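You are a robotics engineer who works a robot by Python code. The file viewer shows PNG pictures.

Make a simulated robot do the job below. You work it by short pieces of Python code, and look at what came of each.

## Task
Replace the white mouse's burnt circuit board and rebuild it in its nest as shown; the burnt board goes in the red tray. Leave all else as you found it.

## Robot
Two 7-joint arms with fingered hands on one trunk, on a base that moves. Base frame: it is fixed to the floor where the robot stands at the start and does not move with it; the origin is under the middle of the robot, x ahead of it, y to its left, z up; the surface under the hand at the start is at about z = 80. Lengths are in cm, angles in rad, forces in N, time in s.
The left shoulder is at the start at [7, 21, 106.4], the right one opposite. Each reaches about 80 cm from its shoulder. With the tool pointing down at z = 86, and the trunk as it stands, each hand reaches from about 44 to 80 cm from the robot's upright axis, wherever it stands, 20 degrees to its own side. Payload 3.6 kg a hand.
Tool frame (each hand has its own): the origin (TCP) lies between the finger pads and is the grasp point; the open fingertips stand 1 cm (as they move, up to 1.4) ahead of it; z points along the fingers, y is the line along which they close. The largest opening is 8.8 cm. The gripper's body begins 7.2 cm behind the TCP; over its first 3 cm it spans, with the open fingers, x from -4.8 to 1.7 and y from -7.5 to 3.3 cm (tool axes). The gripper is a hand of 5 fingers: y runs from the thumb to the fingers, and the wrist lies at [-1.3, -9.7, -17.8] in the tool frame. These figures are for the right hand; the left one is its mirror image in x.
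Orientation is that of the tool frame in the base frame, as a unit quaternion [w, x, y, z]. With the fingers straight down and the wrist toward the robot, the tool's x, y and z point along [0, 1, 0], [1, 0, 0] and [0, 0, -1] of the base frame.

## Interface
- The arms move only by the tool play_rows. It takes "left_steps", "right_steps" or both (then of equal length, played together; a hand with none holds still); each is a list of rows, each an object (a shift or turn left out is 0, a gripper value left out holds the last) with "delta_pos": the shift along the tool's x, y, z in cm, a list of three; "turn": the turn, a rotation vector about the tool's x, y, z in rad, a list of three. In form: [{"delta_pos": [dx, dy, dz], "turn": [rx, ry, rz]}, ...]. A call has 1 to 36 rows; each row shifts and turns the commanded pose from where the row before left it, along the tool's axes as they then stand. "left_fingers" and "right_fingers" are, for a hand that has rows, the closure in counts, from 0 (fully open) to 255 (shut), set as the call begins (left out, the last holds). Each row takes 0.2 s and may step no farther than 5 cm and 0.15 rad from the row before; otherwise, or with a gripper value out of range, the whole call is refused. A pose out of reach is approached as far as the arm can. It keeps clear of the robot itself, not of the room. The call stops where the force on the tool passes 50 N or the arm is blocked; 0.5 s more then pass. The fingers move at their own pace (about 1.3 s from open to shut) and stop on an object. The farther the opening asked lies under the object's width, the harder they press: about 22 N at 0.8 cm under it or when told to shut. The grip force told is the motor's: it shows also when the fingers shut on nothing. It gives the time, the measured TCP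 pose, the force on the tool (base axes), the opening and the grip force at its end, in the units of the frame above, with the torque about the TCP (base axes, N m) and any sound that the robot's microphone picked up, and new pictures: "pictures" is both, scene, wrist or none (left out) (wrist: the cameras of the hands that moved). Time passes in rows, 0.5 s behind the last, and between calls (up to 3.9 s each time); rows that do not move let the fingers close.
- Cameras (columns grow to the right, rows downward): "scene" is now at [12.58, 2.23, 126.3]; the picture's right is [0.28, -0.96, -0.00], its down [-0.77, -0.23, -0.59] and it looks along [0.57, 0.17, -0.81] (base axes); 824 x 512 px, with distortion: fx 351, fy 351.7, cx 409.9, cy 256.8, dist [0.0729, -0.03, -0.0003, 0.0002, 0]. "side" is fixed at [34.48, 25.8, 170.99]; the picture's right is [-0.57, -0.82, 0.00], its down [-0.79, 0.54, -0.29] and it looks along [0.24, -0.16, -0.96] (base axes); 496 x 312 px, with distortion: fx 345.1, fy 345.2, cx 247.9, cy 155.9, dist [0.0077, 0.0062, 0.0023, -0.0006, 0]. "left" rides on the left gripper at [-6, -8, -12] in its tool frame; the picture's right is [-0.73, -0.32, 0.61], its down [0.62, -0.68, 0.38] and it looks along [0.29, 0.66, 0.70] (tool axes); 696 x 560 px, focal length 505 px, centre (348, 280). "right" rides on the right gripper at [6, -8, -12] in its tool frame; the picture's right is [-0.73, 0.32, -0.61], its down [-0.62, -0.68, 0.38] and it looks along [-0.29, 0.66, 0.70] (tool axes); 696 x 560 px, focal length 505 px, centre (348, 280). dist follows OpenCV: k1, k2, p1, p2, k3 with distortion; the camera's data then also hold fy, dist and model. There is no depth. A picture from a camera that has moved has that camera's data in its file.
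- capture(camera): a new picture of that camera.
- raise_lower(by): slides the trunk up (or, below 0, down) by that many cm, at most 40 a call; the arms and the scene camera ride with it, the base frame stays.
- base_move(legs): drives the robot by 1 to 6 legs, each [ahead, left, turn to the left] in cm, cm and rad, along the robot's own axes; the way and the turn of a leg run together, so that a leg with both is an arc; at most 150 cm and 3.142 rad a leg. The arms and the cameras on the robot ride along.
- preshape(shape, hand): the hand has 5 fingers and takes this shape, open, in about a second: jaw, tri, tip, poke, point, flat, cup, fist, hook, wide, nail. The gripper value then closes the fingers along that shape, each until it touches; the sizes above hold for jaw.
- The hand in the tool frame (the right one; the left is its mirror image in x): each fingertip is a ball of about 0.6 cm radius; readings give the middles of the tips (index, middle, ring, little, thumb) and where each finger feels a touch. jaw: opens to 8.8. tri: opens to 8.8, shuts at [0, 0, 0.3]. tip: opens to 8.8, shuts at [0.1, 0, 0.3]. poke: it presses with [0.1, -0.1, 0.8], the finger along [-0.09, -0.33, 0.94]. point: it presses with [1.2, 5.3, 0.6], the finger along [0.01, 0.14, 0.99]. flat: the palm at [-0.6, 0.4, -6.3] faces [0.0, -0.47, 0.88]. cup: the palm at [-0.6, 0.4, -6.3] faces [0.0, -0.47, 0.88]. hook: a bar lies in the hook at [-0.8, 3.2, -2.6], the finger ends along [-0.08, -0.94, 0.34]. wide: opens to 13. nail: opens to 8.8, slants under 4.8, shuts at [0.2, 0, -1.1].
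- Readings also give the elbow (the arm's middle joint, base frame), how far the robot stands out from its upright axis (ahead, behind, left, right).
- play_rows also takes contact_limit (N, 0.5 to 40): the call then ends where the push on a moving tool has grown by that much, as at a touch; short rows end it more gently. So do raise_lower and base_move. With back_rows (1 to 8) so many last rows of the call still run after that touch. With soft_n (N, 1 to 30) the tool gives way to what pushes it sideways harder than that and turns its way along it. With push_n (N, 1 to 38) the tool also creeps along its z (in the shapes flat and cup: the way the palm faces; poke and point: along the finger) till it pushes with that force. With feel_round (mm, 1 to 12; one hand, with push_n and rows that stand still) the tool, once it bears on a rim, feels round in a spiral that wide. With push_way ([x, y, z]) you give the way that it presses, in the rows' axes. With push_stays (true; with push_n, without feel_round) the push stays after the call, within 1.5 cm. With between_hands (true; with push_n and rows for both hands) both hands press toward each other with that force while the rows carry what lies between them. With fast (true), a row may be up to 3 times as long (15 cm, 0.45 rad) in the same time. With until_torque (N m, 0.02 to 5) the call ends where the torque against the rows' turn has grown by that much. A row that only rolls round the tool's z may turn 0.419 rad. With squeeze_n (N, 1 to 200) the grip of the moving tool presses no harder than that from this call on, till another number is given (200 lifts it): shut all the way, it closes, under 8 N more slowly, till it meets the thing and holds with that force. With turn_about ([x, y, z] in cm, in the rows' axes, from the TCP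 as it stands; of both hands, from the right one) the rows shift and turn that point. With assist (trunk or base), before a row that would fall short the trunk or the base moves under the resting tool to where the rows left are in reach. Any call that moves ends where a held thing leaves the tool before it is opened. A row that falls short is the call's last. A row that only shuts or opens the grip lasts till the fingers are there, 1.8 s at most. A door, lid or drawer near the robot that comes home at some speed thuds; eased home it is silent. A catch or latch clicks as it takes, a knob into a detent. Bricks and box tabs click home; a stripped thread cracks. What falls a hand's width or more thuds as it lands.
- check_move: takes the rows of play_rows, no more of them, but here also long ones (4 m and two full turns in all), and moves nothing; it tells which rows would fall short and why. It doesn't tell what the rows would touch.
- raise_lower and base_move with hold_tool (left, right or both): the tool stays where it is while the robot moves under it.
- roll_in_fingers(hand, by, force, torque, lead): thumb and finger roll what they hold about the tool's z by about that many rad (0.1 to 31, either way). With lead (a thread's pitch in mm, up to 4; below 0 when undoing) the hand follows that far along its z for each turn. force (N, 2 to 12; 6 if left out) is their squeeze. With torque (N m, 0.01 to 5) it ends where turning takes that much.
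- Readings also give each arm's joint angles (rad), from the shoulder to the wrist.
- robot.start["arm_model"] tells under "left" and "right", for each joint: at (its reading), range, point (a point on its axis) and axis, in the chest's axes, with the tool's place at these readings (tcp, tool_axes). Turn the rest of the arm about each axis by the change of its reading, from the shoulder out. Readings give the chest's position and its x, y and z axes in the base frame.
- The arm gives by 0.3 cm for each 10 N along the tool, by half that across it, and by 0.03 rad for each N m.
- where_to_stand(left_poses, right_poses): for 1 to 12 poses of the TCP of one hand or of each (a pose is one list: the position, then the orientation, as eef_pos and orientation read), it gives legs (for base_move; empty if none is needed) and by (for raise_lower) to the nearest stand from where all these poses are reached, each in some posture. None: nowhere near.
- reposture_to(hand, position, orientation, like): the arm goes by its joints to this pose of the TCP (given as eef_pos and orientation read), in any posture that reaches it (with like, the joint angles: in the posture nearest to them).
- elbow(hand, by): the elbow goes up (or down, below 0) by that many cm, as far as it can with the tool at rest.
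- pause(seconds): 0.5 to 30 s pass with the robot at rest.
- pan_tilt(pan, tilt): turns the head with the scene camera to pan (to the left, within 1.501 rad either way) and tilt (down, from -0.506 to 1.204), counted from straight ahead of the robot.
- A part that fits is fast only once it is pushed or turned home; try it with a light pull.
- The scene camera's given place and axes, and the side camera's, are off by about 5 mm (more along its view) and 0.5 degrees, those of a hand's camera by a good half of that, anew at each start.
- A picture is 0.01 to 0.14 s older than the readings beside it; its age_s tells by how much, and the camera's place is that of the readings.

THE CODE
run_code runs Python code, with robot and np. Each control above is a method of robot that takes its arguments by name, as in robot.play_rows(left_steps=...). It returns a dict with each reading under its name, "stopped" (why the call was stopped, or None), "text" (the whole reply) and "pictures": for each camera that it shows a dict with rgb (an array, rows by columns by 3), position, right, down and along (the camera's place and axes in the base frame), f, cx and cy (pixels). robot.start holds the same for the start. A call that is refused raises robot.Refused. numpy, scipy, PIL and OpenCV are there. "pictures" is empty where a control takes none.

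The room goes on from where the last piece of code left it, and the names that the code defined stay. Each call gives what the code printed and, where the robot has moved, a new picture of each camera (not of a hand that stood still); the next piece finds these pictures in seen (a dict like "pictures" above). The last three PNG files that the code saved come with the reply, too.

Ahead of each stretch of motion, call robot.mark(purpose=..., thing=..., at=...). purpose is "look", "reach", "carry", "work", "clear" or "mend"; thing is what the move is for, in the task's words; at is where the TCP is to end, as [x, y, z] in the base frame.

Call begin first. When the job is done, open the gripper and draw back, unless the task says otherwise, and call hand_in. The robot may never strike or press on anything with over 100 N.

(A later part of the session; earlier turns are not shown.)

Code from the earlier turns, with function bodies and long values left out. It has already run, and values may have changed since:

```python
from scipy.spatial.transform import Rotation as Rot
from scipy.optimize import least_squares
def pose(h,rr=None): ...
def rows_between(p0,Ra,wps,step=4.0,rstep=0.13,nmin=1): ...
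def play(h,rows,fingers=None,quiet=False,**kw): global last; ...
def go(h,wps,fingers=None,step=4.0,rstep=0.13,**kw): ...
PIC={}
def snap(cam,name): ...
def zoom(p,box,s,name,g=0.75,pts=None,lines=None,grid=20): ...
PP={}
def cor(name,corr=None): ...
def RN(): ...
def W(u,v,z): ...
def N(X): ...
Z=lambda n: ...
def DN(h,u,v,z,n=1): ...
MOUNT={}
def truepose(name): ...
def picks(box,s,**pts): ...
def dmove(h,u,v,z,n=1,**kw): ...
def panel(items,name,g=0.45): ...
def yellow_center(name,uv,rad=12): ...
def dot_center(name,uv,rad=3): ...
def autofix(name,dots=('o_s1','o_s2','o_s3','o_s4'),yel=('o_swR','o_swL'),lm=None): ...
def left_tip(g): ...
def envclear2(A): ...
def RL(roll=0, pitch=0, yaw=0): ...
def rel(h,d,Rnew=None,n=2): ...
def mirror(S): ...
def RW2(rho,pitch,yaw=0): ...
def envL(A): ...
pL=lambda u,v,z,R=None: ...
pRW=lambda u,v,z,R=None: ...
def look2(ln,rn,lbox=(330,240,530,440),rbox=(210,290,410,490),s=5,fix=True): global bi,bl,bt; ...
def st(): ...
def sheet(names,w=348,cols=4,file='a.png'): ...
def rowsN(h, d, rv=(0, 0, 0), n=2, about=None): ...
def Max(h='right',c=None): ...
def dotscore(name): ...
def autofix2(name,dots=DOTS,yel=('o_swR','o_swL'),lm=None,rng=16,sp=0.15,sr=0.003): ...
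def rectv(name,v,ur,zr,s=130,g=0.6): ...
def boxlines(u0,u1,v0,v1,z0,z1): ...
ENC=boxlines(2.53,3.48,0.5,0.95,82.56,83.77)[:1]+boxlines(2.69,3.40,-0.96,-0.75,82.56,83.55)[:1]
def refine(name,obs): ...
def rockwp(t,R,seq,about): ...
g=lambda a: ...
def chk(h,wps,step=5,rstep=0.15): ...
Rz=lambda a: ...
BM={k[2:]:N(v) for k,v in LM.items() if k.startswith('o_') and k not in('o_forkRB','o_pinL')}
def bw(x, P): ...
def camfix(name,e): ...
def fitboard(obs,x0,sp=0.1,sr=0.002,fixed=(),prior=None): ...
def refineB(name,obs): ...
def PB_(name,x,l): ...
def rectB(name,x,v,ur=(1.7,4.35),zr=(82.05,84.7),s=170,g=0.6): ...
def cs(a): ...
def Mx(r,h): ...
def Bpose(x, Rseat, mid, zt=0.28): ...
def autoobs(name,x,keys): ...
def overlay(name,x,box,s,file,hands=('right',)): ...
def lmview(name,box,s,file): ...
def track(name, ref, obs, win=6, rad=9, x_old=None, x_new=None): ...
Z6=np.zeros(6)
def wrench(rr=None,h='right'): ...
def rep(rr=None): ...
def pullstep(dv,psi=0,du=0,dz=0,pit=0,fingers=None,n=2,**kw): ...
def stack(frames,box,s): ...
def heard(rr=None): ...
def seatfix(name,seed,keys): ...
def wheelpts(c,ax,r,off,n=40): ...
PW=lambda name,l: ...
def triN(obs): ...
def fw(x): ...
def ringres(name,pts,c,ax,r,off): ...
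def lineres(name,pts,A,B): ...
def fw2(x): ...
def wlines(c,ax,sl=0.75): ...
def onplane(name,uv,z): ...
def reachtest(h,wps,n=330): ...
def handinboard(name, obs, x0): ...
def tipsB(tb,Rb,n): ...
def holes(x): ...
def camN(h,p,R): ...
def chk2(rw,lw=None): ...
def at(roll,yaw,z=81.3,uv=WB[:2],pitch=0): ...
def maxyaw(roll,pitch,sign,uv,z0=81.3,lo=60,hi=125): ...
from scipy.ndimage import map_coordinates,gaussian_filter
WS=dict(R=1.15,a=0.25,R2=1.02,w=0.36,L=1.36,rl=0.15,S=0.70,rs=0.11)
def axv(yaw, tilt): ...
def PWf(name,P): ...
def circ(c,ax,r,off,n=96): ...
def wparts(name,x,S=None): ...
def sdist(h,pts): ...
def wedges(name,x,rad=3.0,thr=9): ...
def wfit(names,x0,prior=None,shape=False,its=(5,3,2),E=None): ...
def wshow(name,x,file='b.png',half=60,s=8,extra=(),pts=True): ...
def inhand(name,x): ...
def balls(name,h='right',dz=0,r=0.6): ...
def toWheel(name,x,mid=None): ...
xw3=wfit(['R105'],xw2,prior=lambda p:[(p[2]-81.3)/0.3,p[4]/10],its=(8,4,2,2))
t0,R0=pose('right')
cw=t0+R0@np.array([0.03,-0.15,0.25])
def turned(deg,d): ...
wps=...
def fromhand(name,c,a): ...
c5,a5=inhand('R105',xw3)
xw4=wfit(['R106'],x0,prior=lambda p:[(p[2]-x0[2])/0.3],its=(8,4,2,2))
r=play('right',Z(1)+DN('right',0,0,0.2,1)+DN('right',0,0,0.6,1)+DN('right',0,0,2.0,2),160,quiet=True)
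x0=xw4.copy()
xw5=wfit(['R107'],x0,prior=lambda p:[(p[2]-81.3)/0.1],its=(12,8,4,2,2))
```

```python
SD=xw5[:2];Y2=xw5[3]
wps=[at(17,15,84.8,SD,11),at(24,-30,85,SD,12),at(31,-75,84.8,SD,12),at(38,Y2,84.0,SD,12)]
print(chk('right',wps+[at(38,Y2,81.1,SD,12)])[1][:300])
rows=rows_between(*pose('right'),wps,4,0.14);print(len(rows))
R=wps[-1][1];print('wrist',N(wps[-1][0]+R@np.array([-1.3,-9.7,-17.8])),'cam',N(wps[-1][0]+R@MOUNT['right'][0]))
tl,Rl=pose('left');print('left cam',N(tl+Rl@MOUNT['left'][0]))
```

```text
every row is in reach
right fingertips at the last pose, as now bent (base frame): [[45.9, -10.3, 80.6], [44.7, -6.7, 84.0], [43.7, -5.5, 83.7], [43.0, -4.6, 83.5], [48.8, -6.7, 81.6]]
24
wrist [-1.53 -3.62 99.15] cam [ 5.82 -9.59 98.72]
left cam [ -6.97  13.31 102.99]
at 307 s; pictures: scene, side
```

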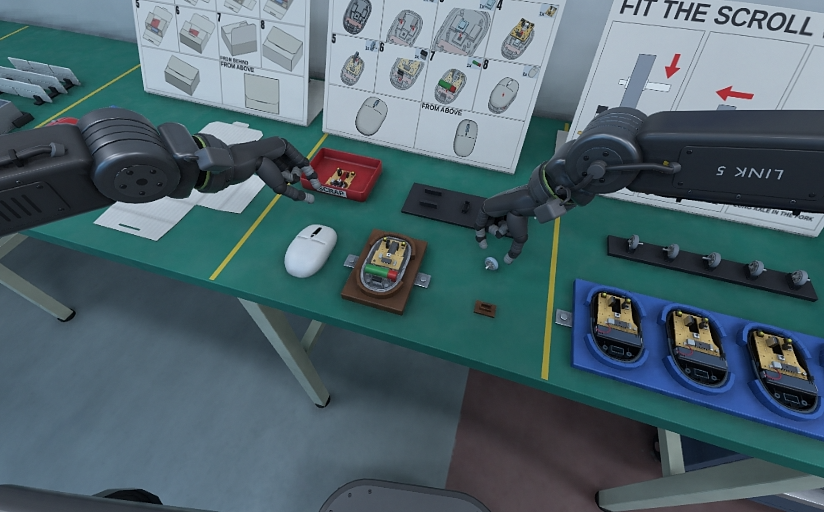

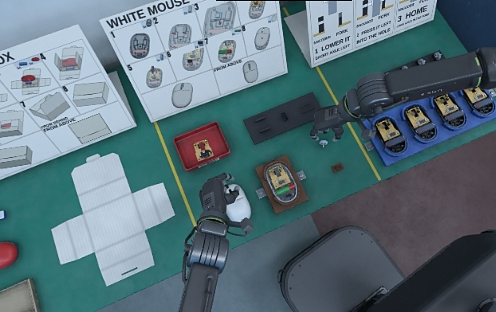

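```python
robot.mark(purpose='reach',thing='wheel',at=[float(x) for x in at(38,Y2,81.3,SD,12)[0]])
r=play('right',rows,quiet=True);rep();print(r['right_joint angles'],r['right_elbow'])
snap('right','R108');PP['R108']=np.zeros(6)
try:
    xw6=wfit(['R108'],xw5,prior=lambda p:[(p[2]-81.3)/0.3],its=(14,10,6,4,2,2))
    print(inhand('R108',xw6),toWheel('R108',xw6))
except Exception as e: print(e);xw6=xw5
wshow('R108',xw6,half=90,s=5.5,pts=False)
```

```text
F [-1.1  0.4 -0.4] Mmid [-0.7 -2.4  2.9] gap 3.49 grip 0.1 I [  4.74 -17.48  83.42] T [  6.87 -13.37  84.43] | touch [] | L [-0.5 -0.5 -0.7] [] None
[2.108, -0.154, -2.428, 1.698, -1.173, 1.412, 0.848] [33.93, -14.43, 119.98]
wheel [   6.1   -15.56   80.96 -118.78    6.44] sd [0.   0.06 0.16 0.39 0.34] rms px 0.51 {'R108': {'t': 50, 'l': 27, 's': 8}}
(array([-1.61,  0.56,  2.6 ]), array([ 0.84, -0.03,  0.54])) [ 0.05 -0.12 -3.03]
at 313 s; pictures: scene, right, side, b.png
```

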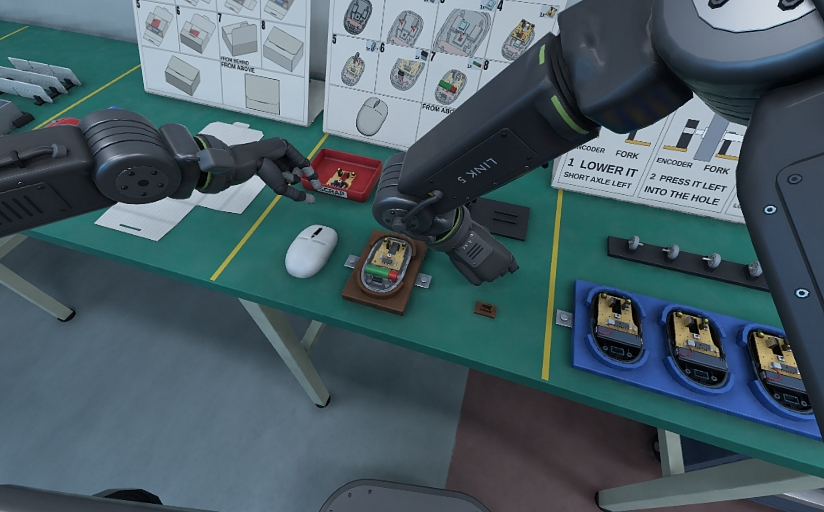

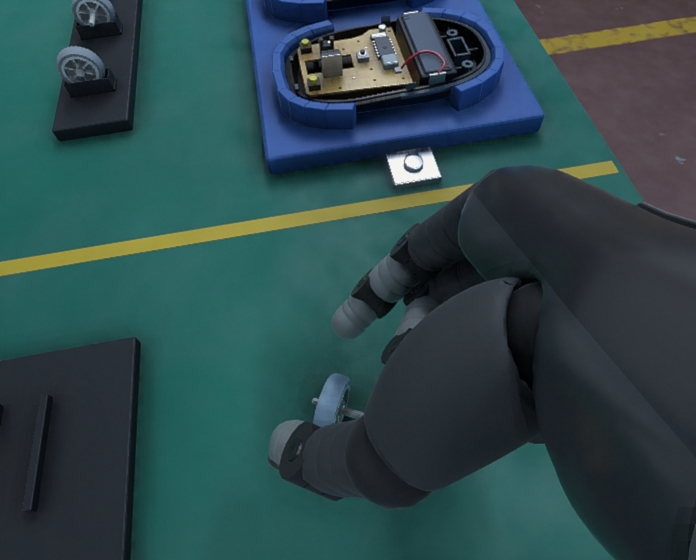

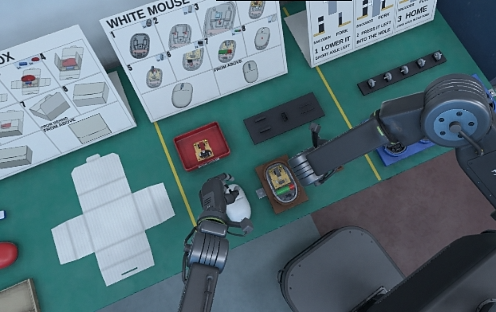

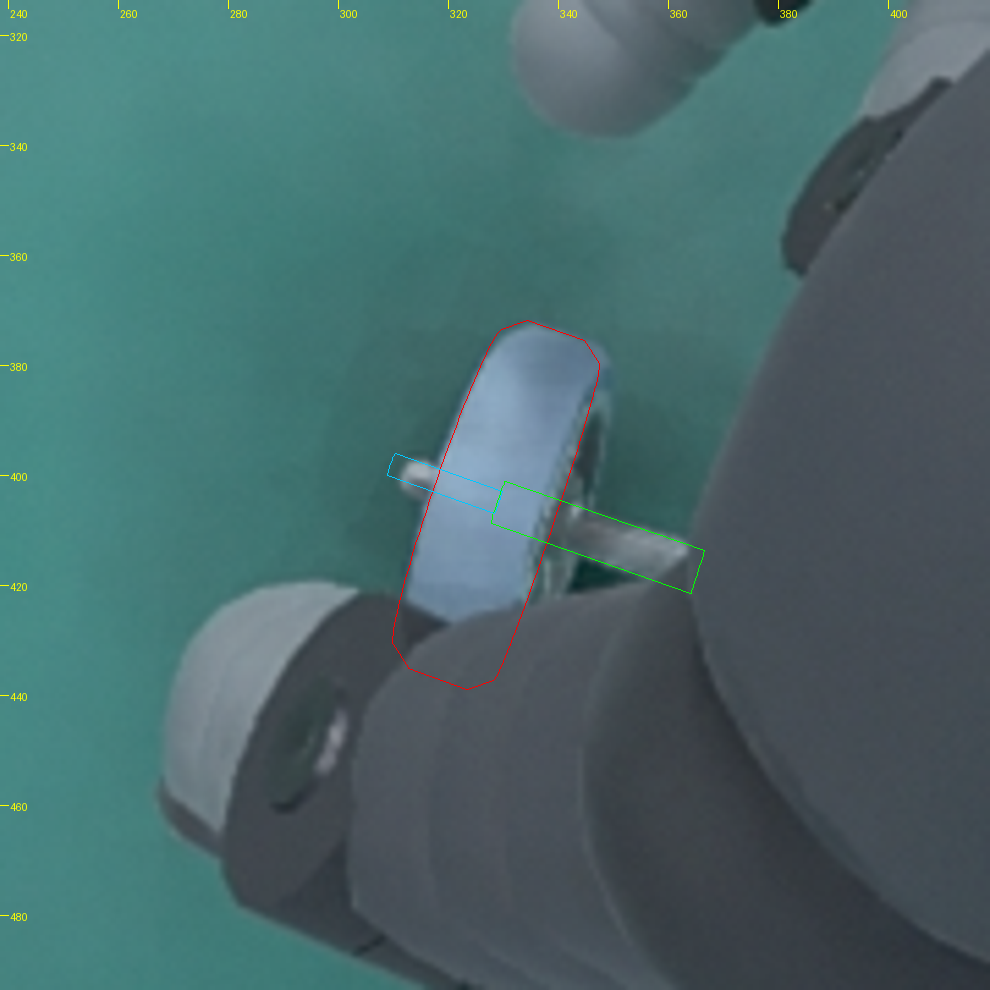

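```python
def wedges(name,x,rad=3.0,thr=5,green=True):
    im=PIC[name]['rgb'].astype(float);H=wparts(name,x);out={}
    for k,h in H.items():
        V=h.points[h.vertices];V=np.vstack([V,V[:1]]);d=np.r_[0,np.cumsum(np.linalg.norm(np.diff(V,axis=0),axis=1))];ss=np.arange(0,d[-1],2.0 if k=='t' else 1.2)
        Q=np.c_[np.interp(ss,d,V[:,0]),np.interp(ss,d,V[:,1])];pts=[]
        for q in Q:
            if any(sdist(H[j],[q])[0]<2 for j in H if j!=k): continue
            n=h.equations[np.argmax(h.equations[:,:2]@q+h.equations[:,2]),:2];tt=np.arange(-rad-2,rad+2.01,0.25);L=q+tt[:,None]*n
            C=np.stack([map_coordinates(im[...,i],[L[:,1],L[:,0]],order=1) for i in range(3)],1)
            g=-np.gradient(gaussian_filter(C[:,2] if k=='t' else C[:,0],2),0.25);g[:8]=0;g[-8:]=0
            if GREEN: g=g*np.r_[C[8:,1]>1.3*C[8:,0],np.zeros(8)]
            i=np.argmax(g)
            if g[i]<thr or i<=8 or i>=len(g)-9 or g[i-1]==0 or g[i+1]==0: continue
            cin=C[i-6]
            if k=='t' and not(cin[2]>1.15*cin[0] and cin[2]>1.03*cin[1]): continue
            off=0.5*(g[i-1]-g[i+1])/(g[i-1]-2*g[i]+g[i+1]);pts.append(q+(tt[i]+0.25*off)*n)
        out[k]=np.array(pts).reshape(-1,2)
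    return out
GREEN=True
tip=onplane('R108',(311.3,399.7),81.3);x0=np.r_[tip-0.73*axv(Y2,0),Y2,0]
xw6=wfit(['R108'],x0,prior=lambda p:[(p[2]-81.3)/0.15,p[4]/0.3],its=(3,2,2))
print(inhand('R108',xw6),toWheel('R108',xw6),N(truepose('R108')[0]),N(pose('right')[0]))
wshow('R108',xw6,half=60,s=8)
```

```text
wheel [   6.01  -15.37   81.31 -119.02   -0.01] sd [0.   0.03 0.07 0.29 0.2 ] rms px 0.19 {'R108': {'t': 43, 'l': 22, 's': 9}}
(array([-1.55,  0.37,  2.25]), array([ 0.78, -0.  ,  0.63])) [-0.04  0.07 -2.68] [  5.73 -15.46  84.05] [  5.64 -15.45  84.09]
at 313 s; pictures: b.png
```

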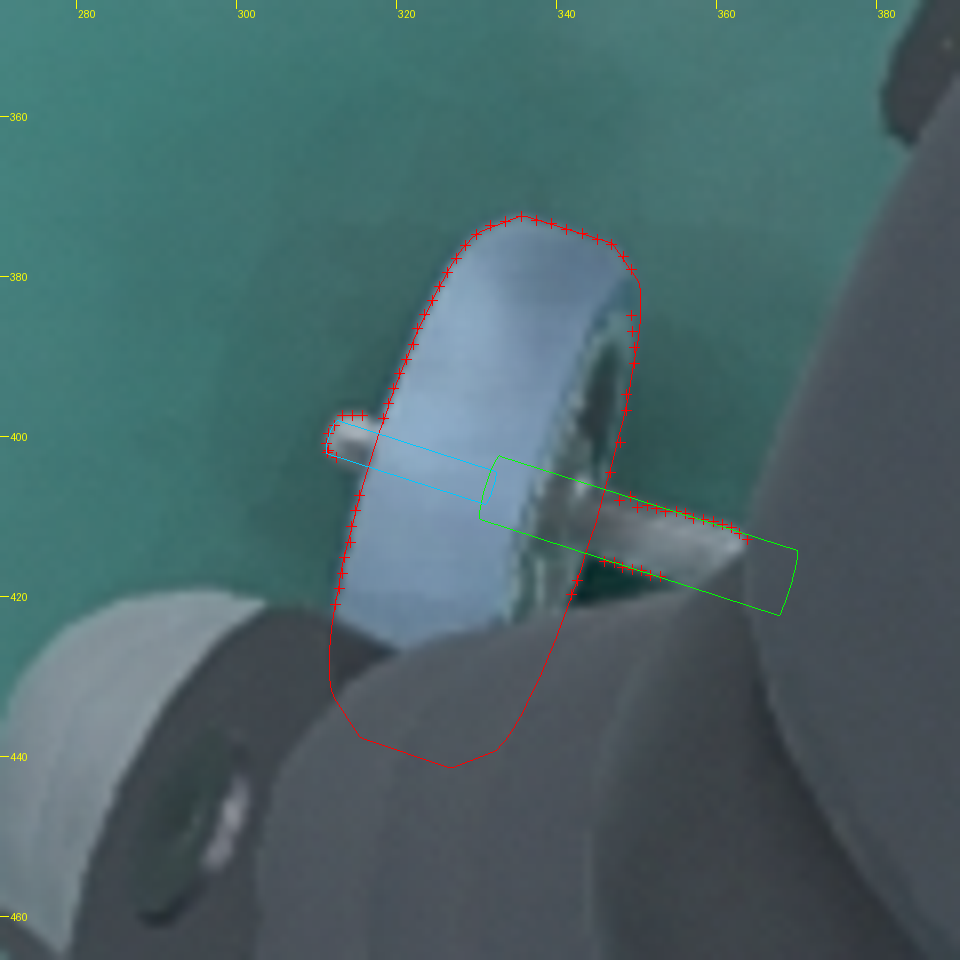

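```python
MIDR=np.array([0.2,-0.24,0.33])
d=toWheel('R108',xw6);print(d)
rows=DN('right',d[0],d[1],-1.2,2)+DN('right',0,0,d[2]+1.2+0.4,2)+DN('right',0,0,-0.4,3)
r=play('right',rows,contact_limit=1.5,quiet=True);rep()
snap('right','R109');PP['R109']=np.zeros(6)
xw7=wfit(['R109'],xw6,prior=lambda p:[(p[2]-81.3)/0.3,p[4]/1],its=(8,4,2,2))
print(inhand('R109',xw7),toWheel('R109',xw7))
wshow('R109',xw7,half=90,s=5.5,extra=balls('R109'))
```

```text
[-0.17  0.04 -2.67]
F [ 0.6  0.2 -1.3] Mmid [ 2.6  2.4 -0. ] gap 3.49 grip 0.0 I [  4.78 -17.31  80.77] T [  6.91 -13.19  81.76] | touch [] | L [-0.7 -1.   1. ] [] None
wheel [   5.91  -15.41   81.4  -118.92    0.14] sd [0.   0.01 0.03 0.16 0.17] rms px 0.21 {'R109': {'t': 80, 'l': 49, 's': 9}}
(array([ 0.12, -0.23,  0.36]), array([ 0.78, -0.  ,  0.62])) [-0.03  0.02 -0.07]
at 314 s; pictures: scene, right, side, b.png
```

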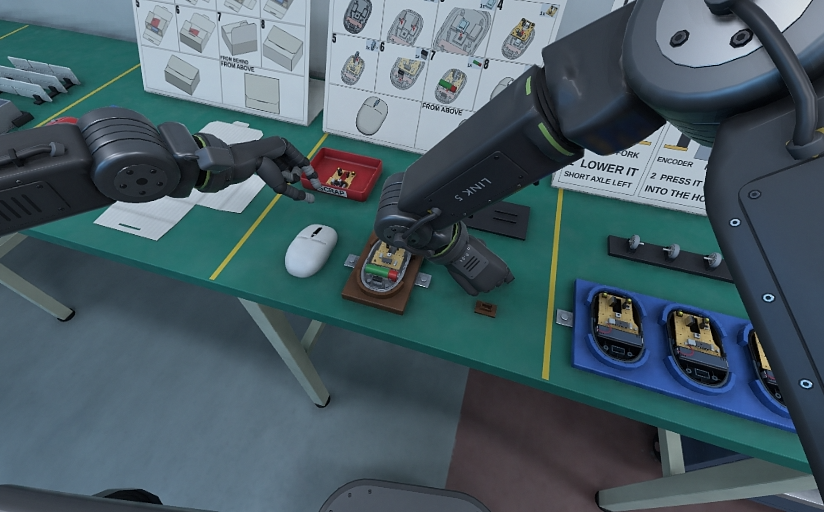

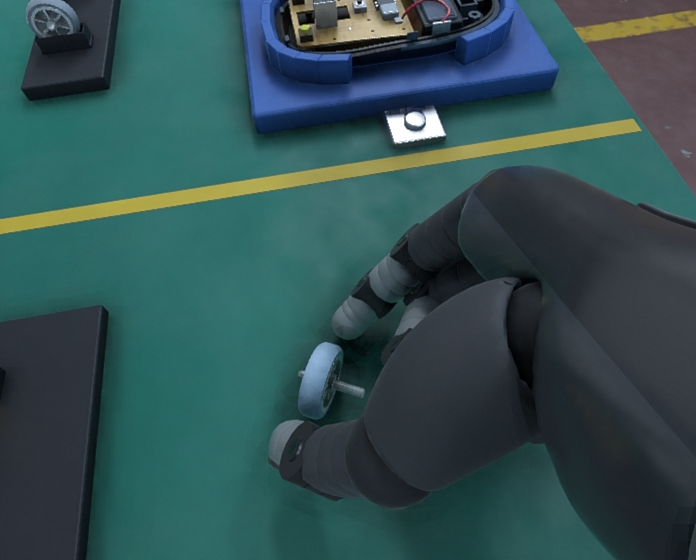

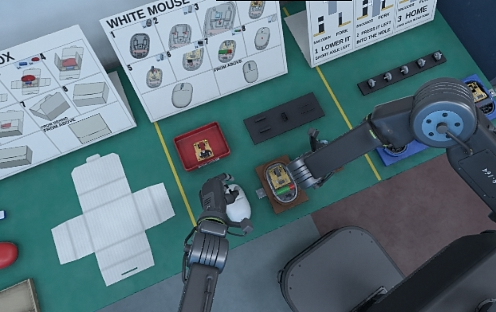

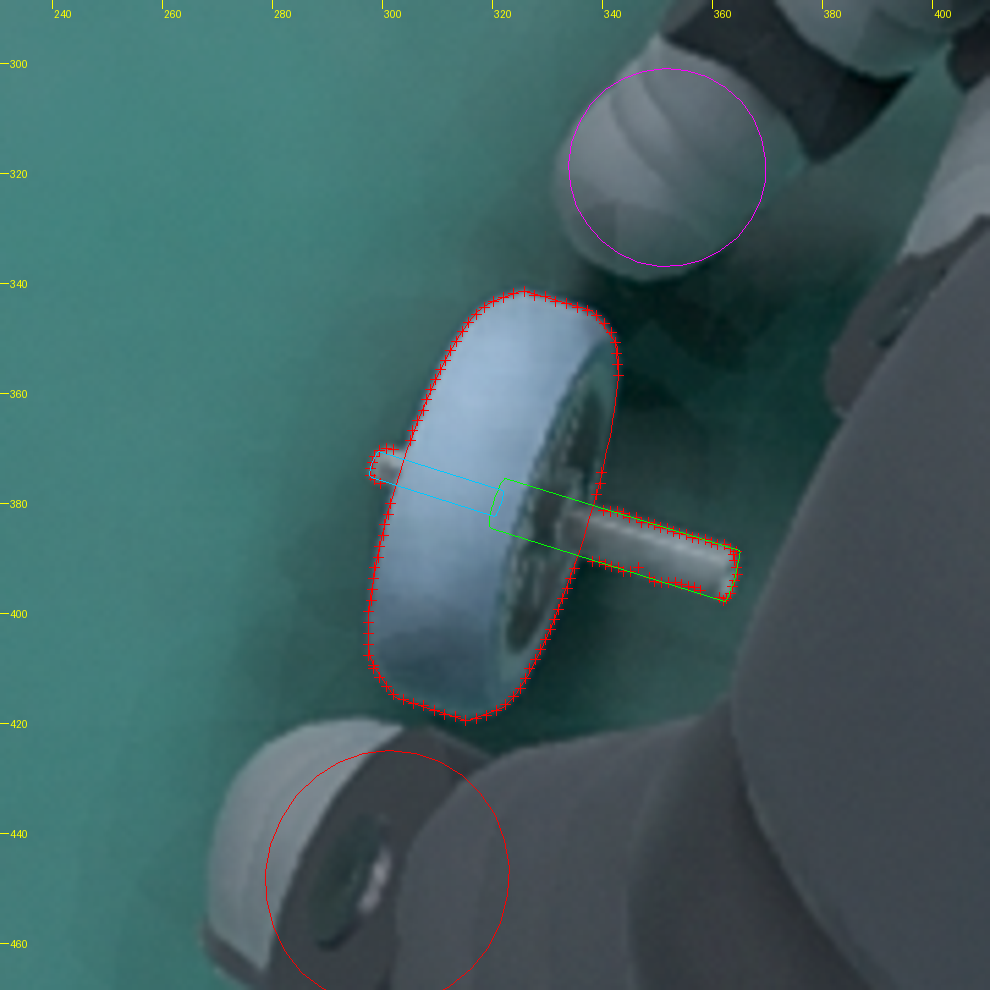

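```python
r=play('right',DN('right',-0.03,0.02,-0.08,1)+Z(3),255,squeeze_n=5,quiet=True);rep()
snap('right','R110');PP['R110']=np.zeros(6)
xw8=wfit(['R110'],xw7,prior=lambda p:[(p[2]-81.3)/0.3,p[4]/10],its=(6,4,2,2))
print(inhand('R110',xw8),PIC['R110']['right_tips'][[0,4]])
wshow('R110',xw8,half=90,s=5.5,extra=balls('R110'))
```

```text
F [-0.1  0.1  0.2] Mmid [-0.6 -1.1 -1.8] gap 2.12 grip 4.1 I [  4.83 -16.54  80.77] T [  6.37 -13.92  81.63] | touch [(0, [0.26, 0.19, 0.11]), (4, [-0.31, -0.44, -0.25])] | L [0.2 0.5 0.2] [] None
wheel [   5.9   -15.54   81.29 -116.23    0.19] sd [0.   0.02 0.05 0.21 0.19] rms px 0.22 {'R110': {'t': 49, 'l': 51, 's': 9}}
(array([ 0.27, -0.14,  0.38]), array([ 0.78, -0.04,  0.63])) [[-0.06  1.52  0.33]
 [ 0.13 -1.63  0.21]]
at 316 s; pictures: scene, right, side, b.png
```

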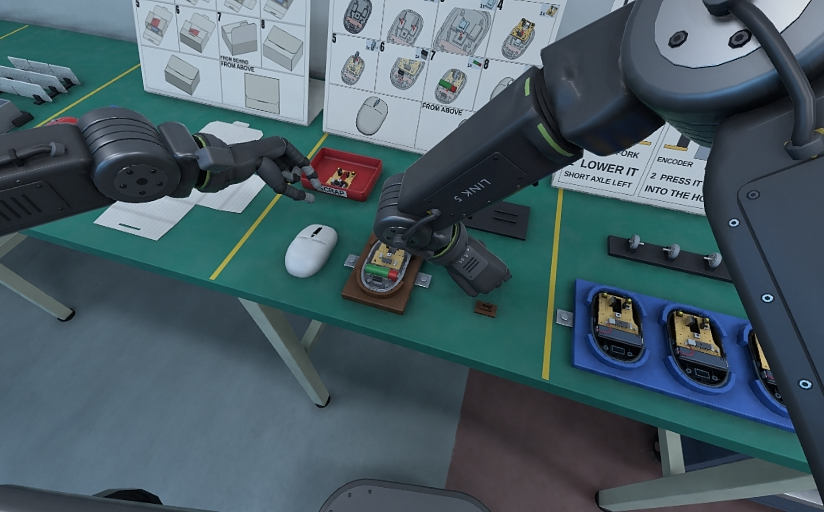

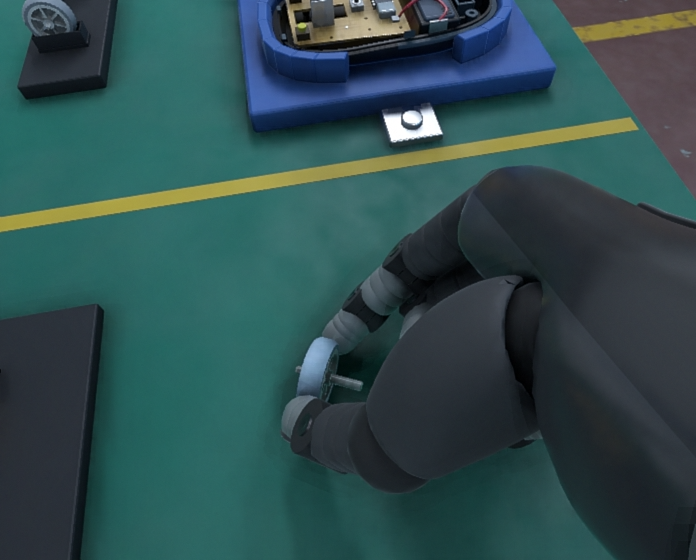

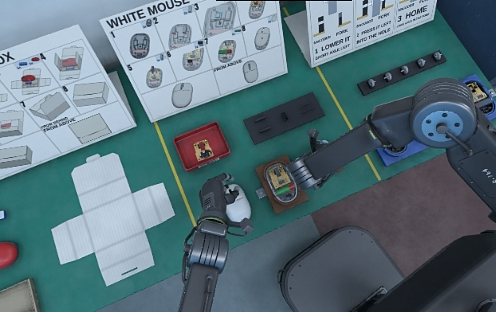

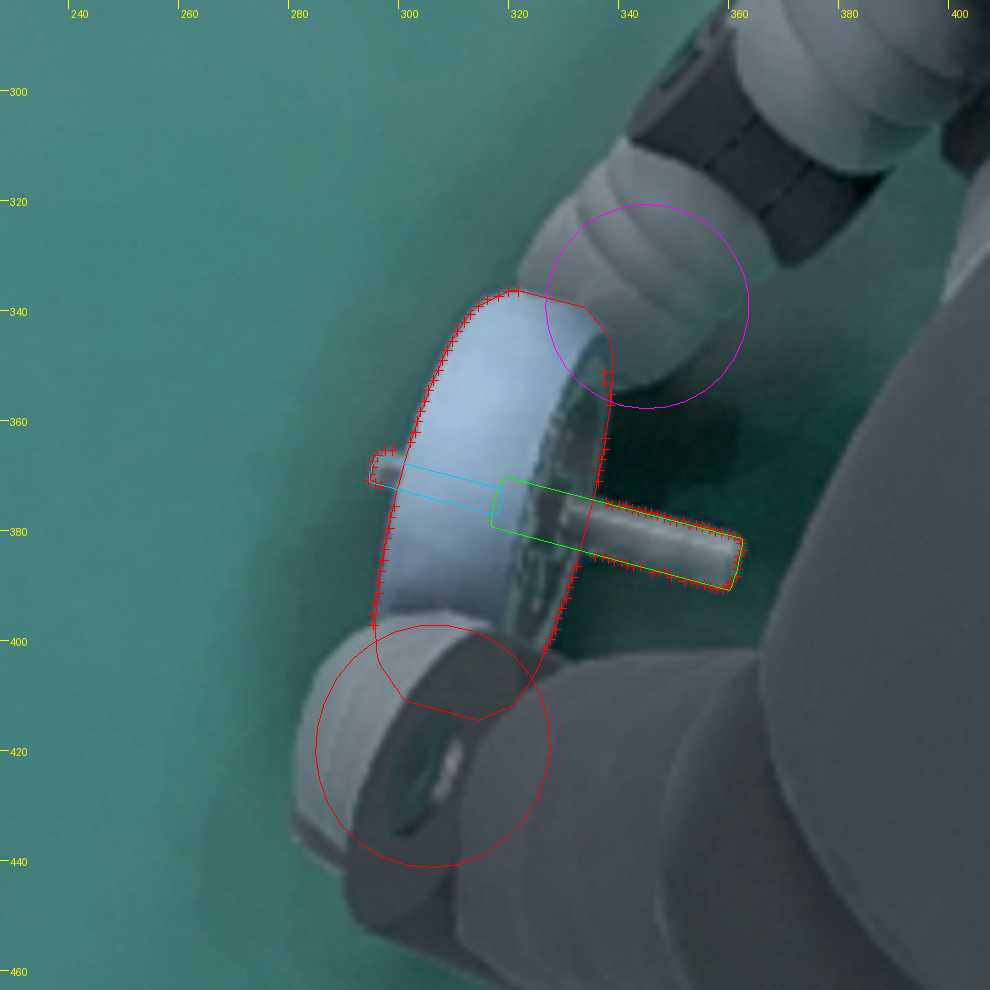

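```python
robot.mark(purpose='carry',thing='wheel',at=[float(x) for x in pRW(3.02,-0.36,83.33,RW2(38,9,0))])
r=play('right',DN('right',0,0,0.3,2)+DN('right',0,0,0.7,2),quiet=True);rep()
snap('right','R111');PP['R111']=np.zeros(6)
x0=fromhand('R111',*inhand('R110',xw8))
xw9=wfit(['R111'],x0,prior=lambda p:[(p[2]-x0[2])/0.3],its=(6,4,2,2))
print(inhand('R111',xw9),PIC['R111']['right_tips'][[0,4]])
wshow('R111',xw9,half=90,s=5.5,extra=balls('R111'))
```

```text
F [-1.1  0.2  0.3] Mmid [-1.4 -3.4 -1. ] gap 2.04 grip 5.5 I [  4.78 -16.73  81.77] T [  6.31 -14.11  82.63] | touch [(0, [0.29, 0.33, 0.12]), (4, [-0.19, -0.41, -0.24])] | L [-0.1  0.9  0.6] [] None
wheel [   5.83  -15.46   82.24 -119.14   -0.44] sd [0.   0.02 0.04 0.25 0.21] rms px 0.2 {'R111': {'t': 43, 'l': 51, 's': 8}}
(array([ 0.24, -0.17,  0.41]), array([0.78, 0.01, 0.63])) [[-0.06  1.52  0.33]
 [ 0.13 -1.63  0.21]]
at 317 s; pictures: scene, right, side, b.png
```

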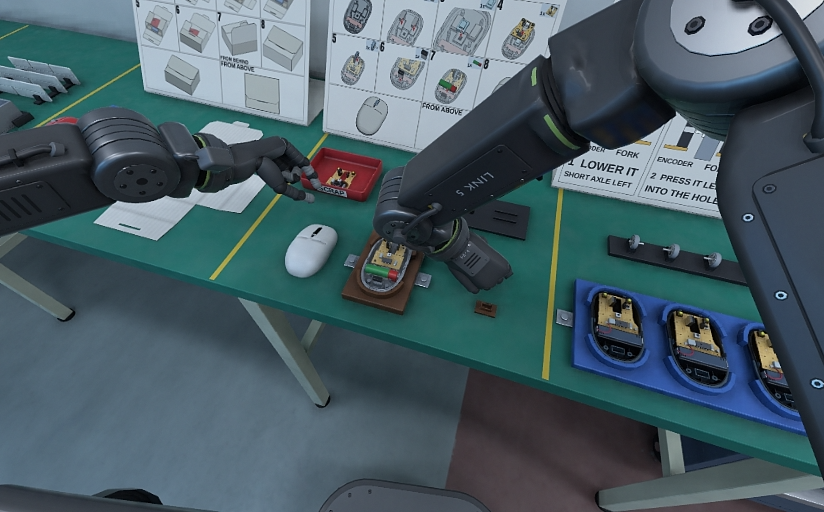

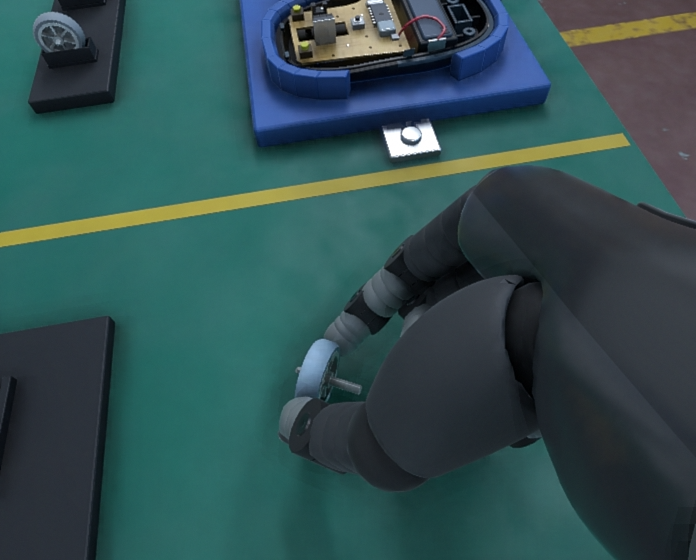

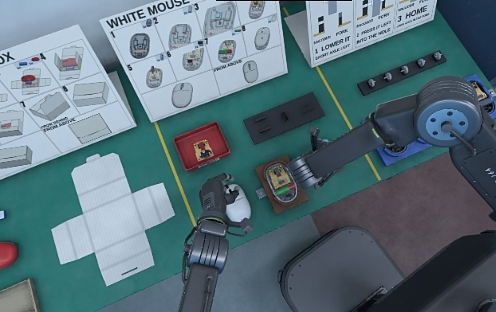

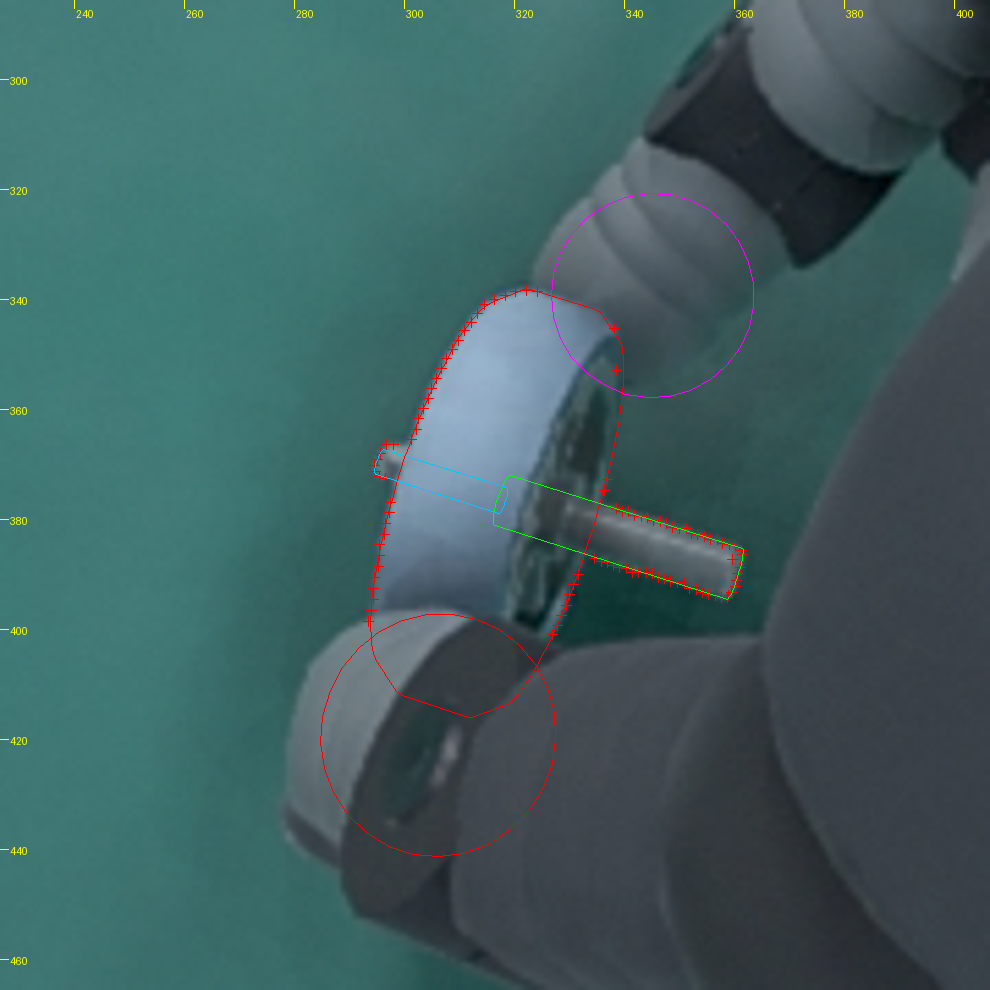

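```python
CW,AW=inhand('R111',xw9)
def wpose(c,yaw=0,pitch=10,roll=38.5):
    R=RW2(roll,pitch,yaw);return (W(*c)-R@np.array([0.05,-0.05,0.3]),R)
wps=[wpose((5.6,-15.2,82.5),-100,12),wpose((4.8,-14,82.8),-55,12),wpose((3.8,-11.5,83.8),-15,11),wpose((3.1,-7,85.2),0,10),wpose((3.0,-2.6,85.3),0,10)]
print(chk('right',wps)[1][:200])
rows=rows_between(*pose('right'),wps,2.0,0.11);print(len(rows))
r=play('right',rows,quiet=True);rep();print(r['right_joint angles'],r['right_elbow'])
snap('right','R112');PP['R112']=np.zeros(6)
snap('left','L114')
zoom(PIC['R112'],(160,260,400,540),4,'b.png',pts=PB_('R112',Z6,list(BM.values())))
```

```text
every row is in reach
right fingertips at the last pose, as now bent (base frame): [[48.6, 4.3, 85.1], [46.8, 1.0, 88.8], [46.2, -0.4, 88.4], [45.9, -1.3, 88.2], [45.6, 4.9, 85.7]]
25
F [ 0.3 -0.6  0.3] Mmid [-1.5  2.8  1. ] gap 1.97 grip 5.0 I [ 4.46 -2.54 84.94] T [ 1.42 -2.46 85.59] | touch [(0, [-0.4, -0.03, 0.17]), (4, [0.47, 0.1, -0.08])] | L [-0.4 -0.1 -0.1] [] None
[1.845, 0.457, -2.084, 2.112, -2.428, 0.838, -0.564] [35.04, -32.51, 112.95]
at 323 s; pictures: scene, right, side, b.png
```

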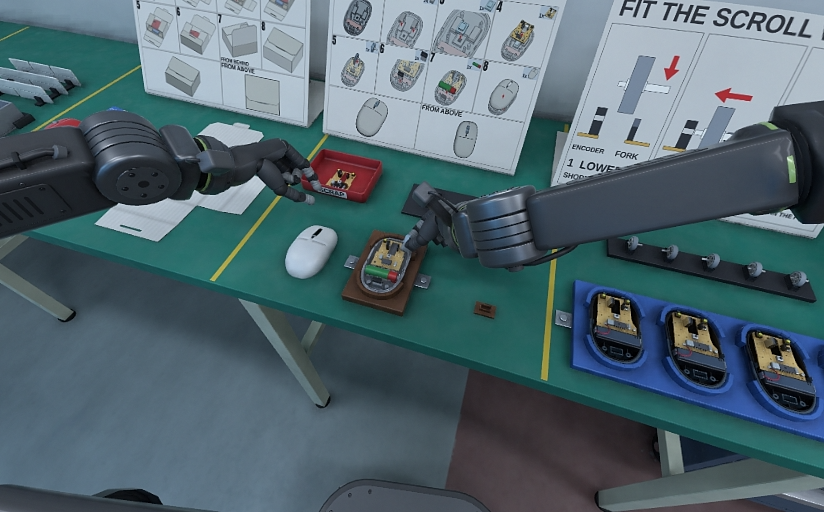

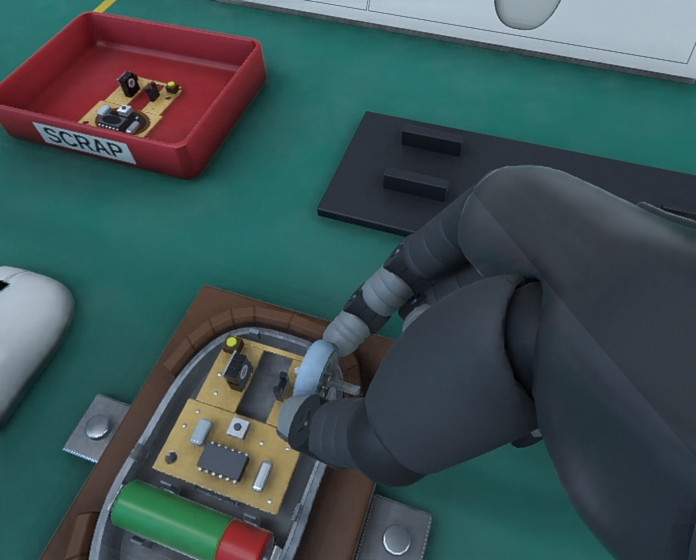

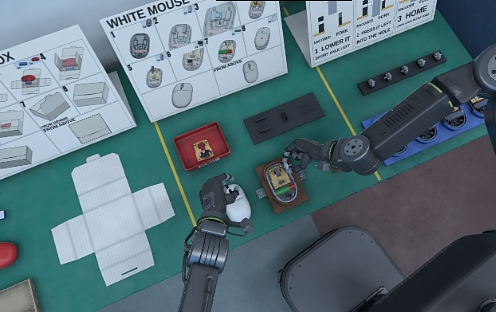

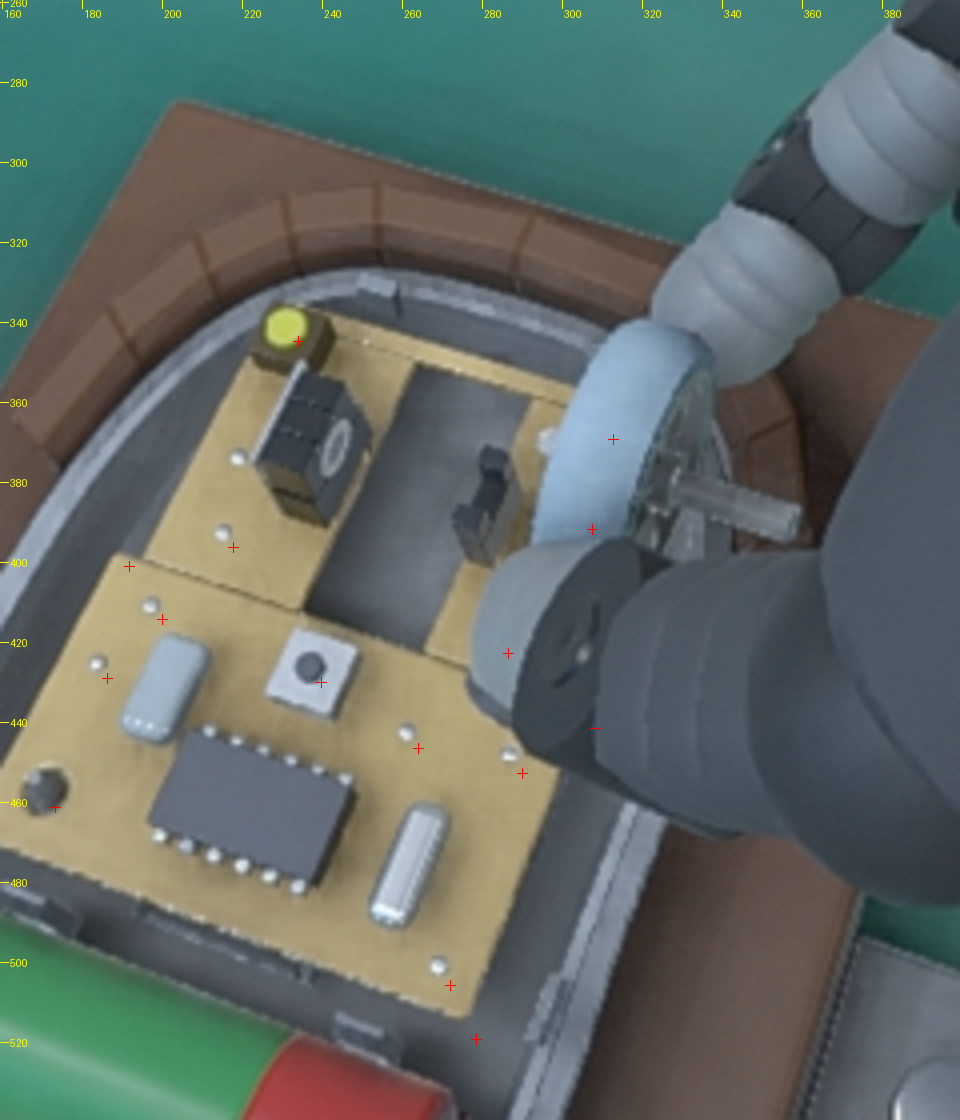

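```python
def camboard(name,o,sp=0.3,sr=0.005):
    P=np.array([BM[k] for k in o]);U=np.array(list(o.values()))
    def f(e):
        PP[name]=e;return np.r_[((PWf(name,P)-U)/0.3).ravel(),e[:3]/sp,e[3:]/sr]
    s=least_squares(f,np.zeros(6),loss='soft_l1');PP[name]=s.x
    print(name,s.x[:3].round(2),np.degrees(s.x[3:]).round(2),dict(zip(o,(s.fun[:-6].reshape(-1,2)*0.3).round(1).tolist())))
box=(160,260);s=4
o112=picks(box,s,swL=(285,327),l1=(223,533),l2=(150,606),l3=(97,663),dpi=(309,666),s2=(406,733),s4=(509,754),s3=(438,966),stL=(116,551),RR=(466,1020))
camboard('R112',o112)
HOLE=np.array([3.02,0.5,83.33])
def ENCL(name):
    L=[PWf(name,l) for l in ENC]+[PWf(name,np.vstack([c,c[:1]])) for c in (circ(HOLE,np.array([0,1.,0]),0.29,0,32),circ(HOLE,np.array([0,1.,0]),0.12,0,32))]
    return L
print(ENC)
zoom(PIC['R112'],(205,335,305,415),10,'b.png',lines=ENCL('R112'))
zoom(PIC['R112'],(205,335,305,415),10,'a.png')
```

```text
R112 [ 0.08  0.1  -0.06] [ 0.11 -0.17 -0.23] {'swL': [0.1, 0.1], 'l1': [-0.4, -0.2], 'l2': [0.1, -0.3], 'l3': [-0.2, 0.2], 'dpi': [0.0, -0.1], 's2': [0.0, -0.4], 's4': [0.2, 0.4], 's3': [0.1, 0.1], 'stL': [0.4, 0.3], 'RR': [-0.4, -0.1]}
[array([[ 2.53,  0.5 , 83.77],
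       [ 3.48,  0.5 , 83.77],
       [ 3.48,  0.95, 83.77],
       [ 2.53,  0.95, 83.77],
       [ 2.53,  0.5 , 83.77]]), array([[ 2.69, -0.96, 83.55],
       [ 3.4 , -0.96, 83.55],
       [ 3.4 , -0.75, 83.55],
       [ 2.69, -0.75, 83.55],
       [ 2.69, -0.96, 83.55]])]
at 323 s; pictures: b.png, a.png
```

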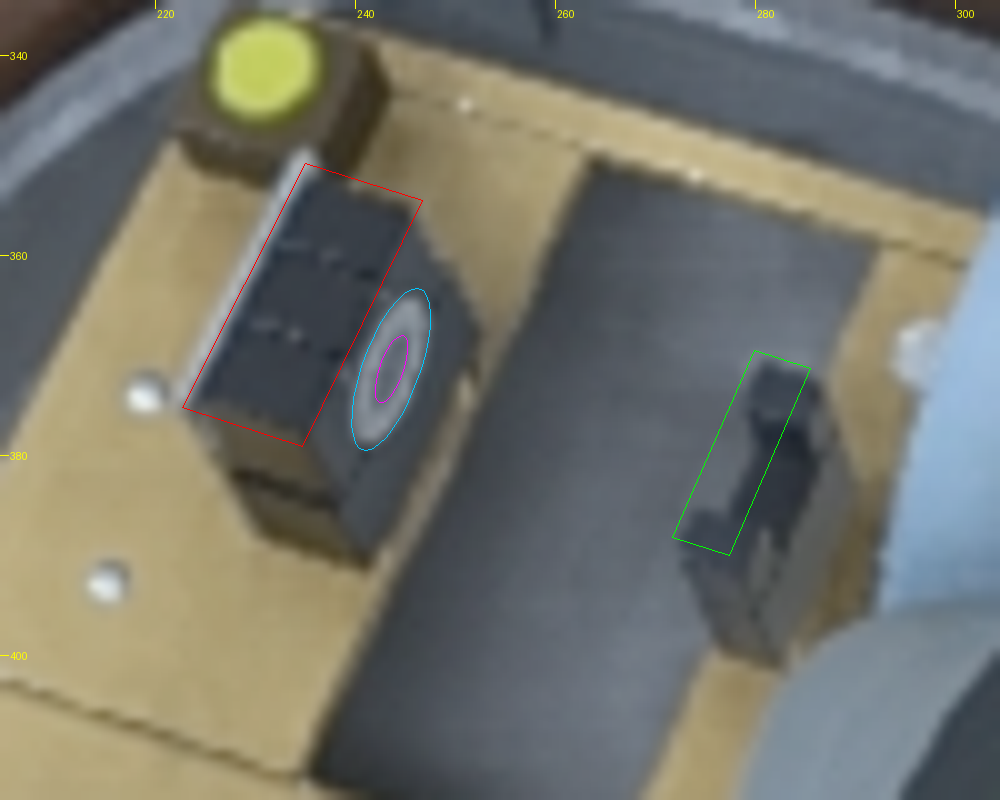

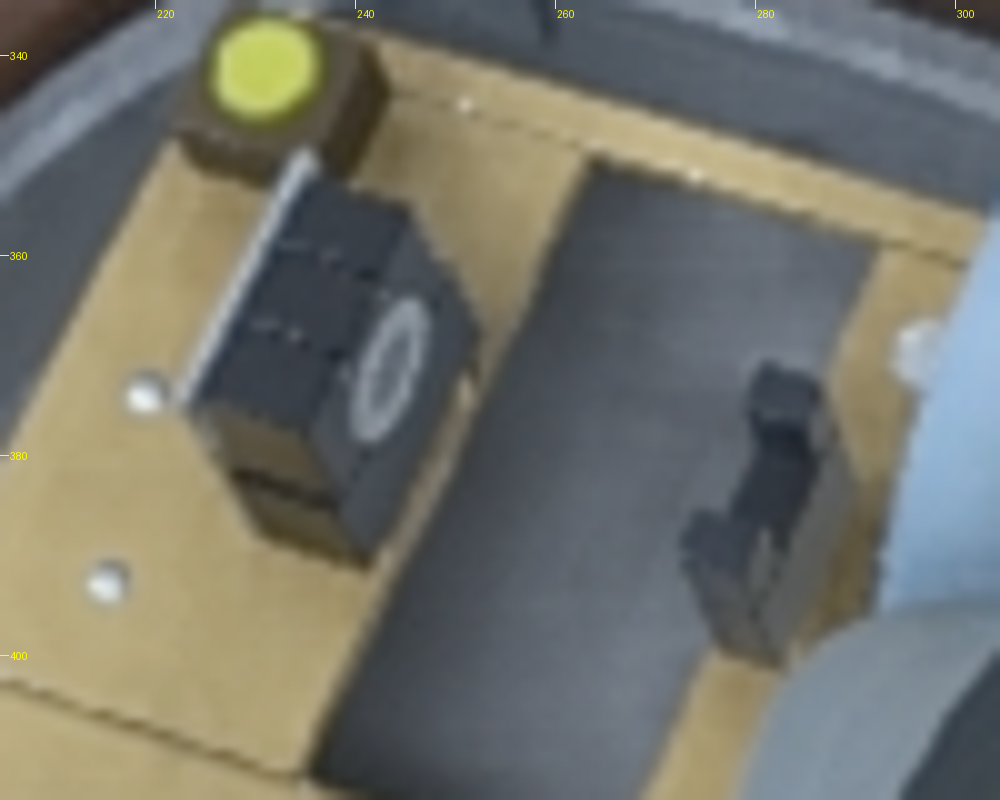

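```python
GREEN=False
def wfitH(name,cw=None,its=(3,2,2),sdep=0.04):
    cw=CW if cw is None else cw
    x0=fromhand(name,cw,AW);cam=N(cor(name)['position']);dv=(x0[:3]-cam);dv/=np.linalg.norm(dv)
    x=wfit([name],x0,prior=lambda p:[((p[:3]-x0[:3])@dv)/sdep,(p[4]-x0[4])/5],its=its)
    ax=axv(x[3],x[4]);print(' tip',(x[:3]+WS['S']*ax).round(2),'at fork',(x[:3]+ax*(-0.85-x[1])/ax[1]).round(2),'inhand',inhand(name,x))
    return x
x12=wfitH('R112');print(CW,AW)
wshow('R112',x12,half=60,s=8)
```

```text
wheel [ 2.91 -2.44 85.3  -1.39 -0.2 ] sd [0.02 0.01 0.05 0.26 0.38] rms px 0.23 {'R112': {'t': 36, 'l': 44, 's': 8}}
 tip [ 2.92 -1.71 85.3 ] at fork [ 2.94 -0.85 85.29] inhand (array([ 0.26, -0.18,  0.47]), array([0.78, 0.02, 0.62]))
[ 0.24 -0.17  0.41] [0.78 0.01 0.63]
at 323 s; pictures: b.png
```

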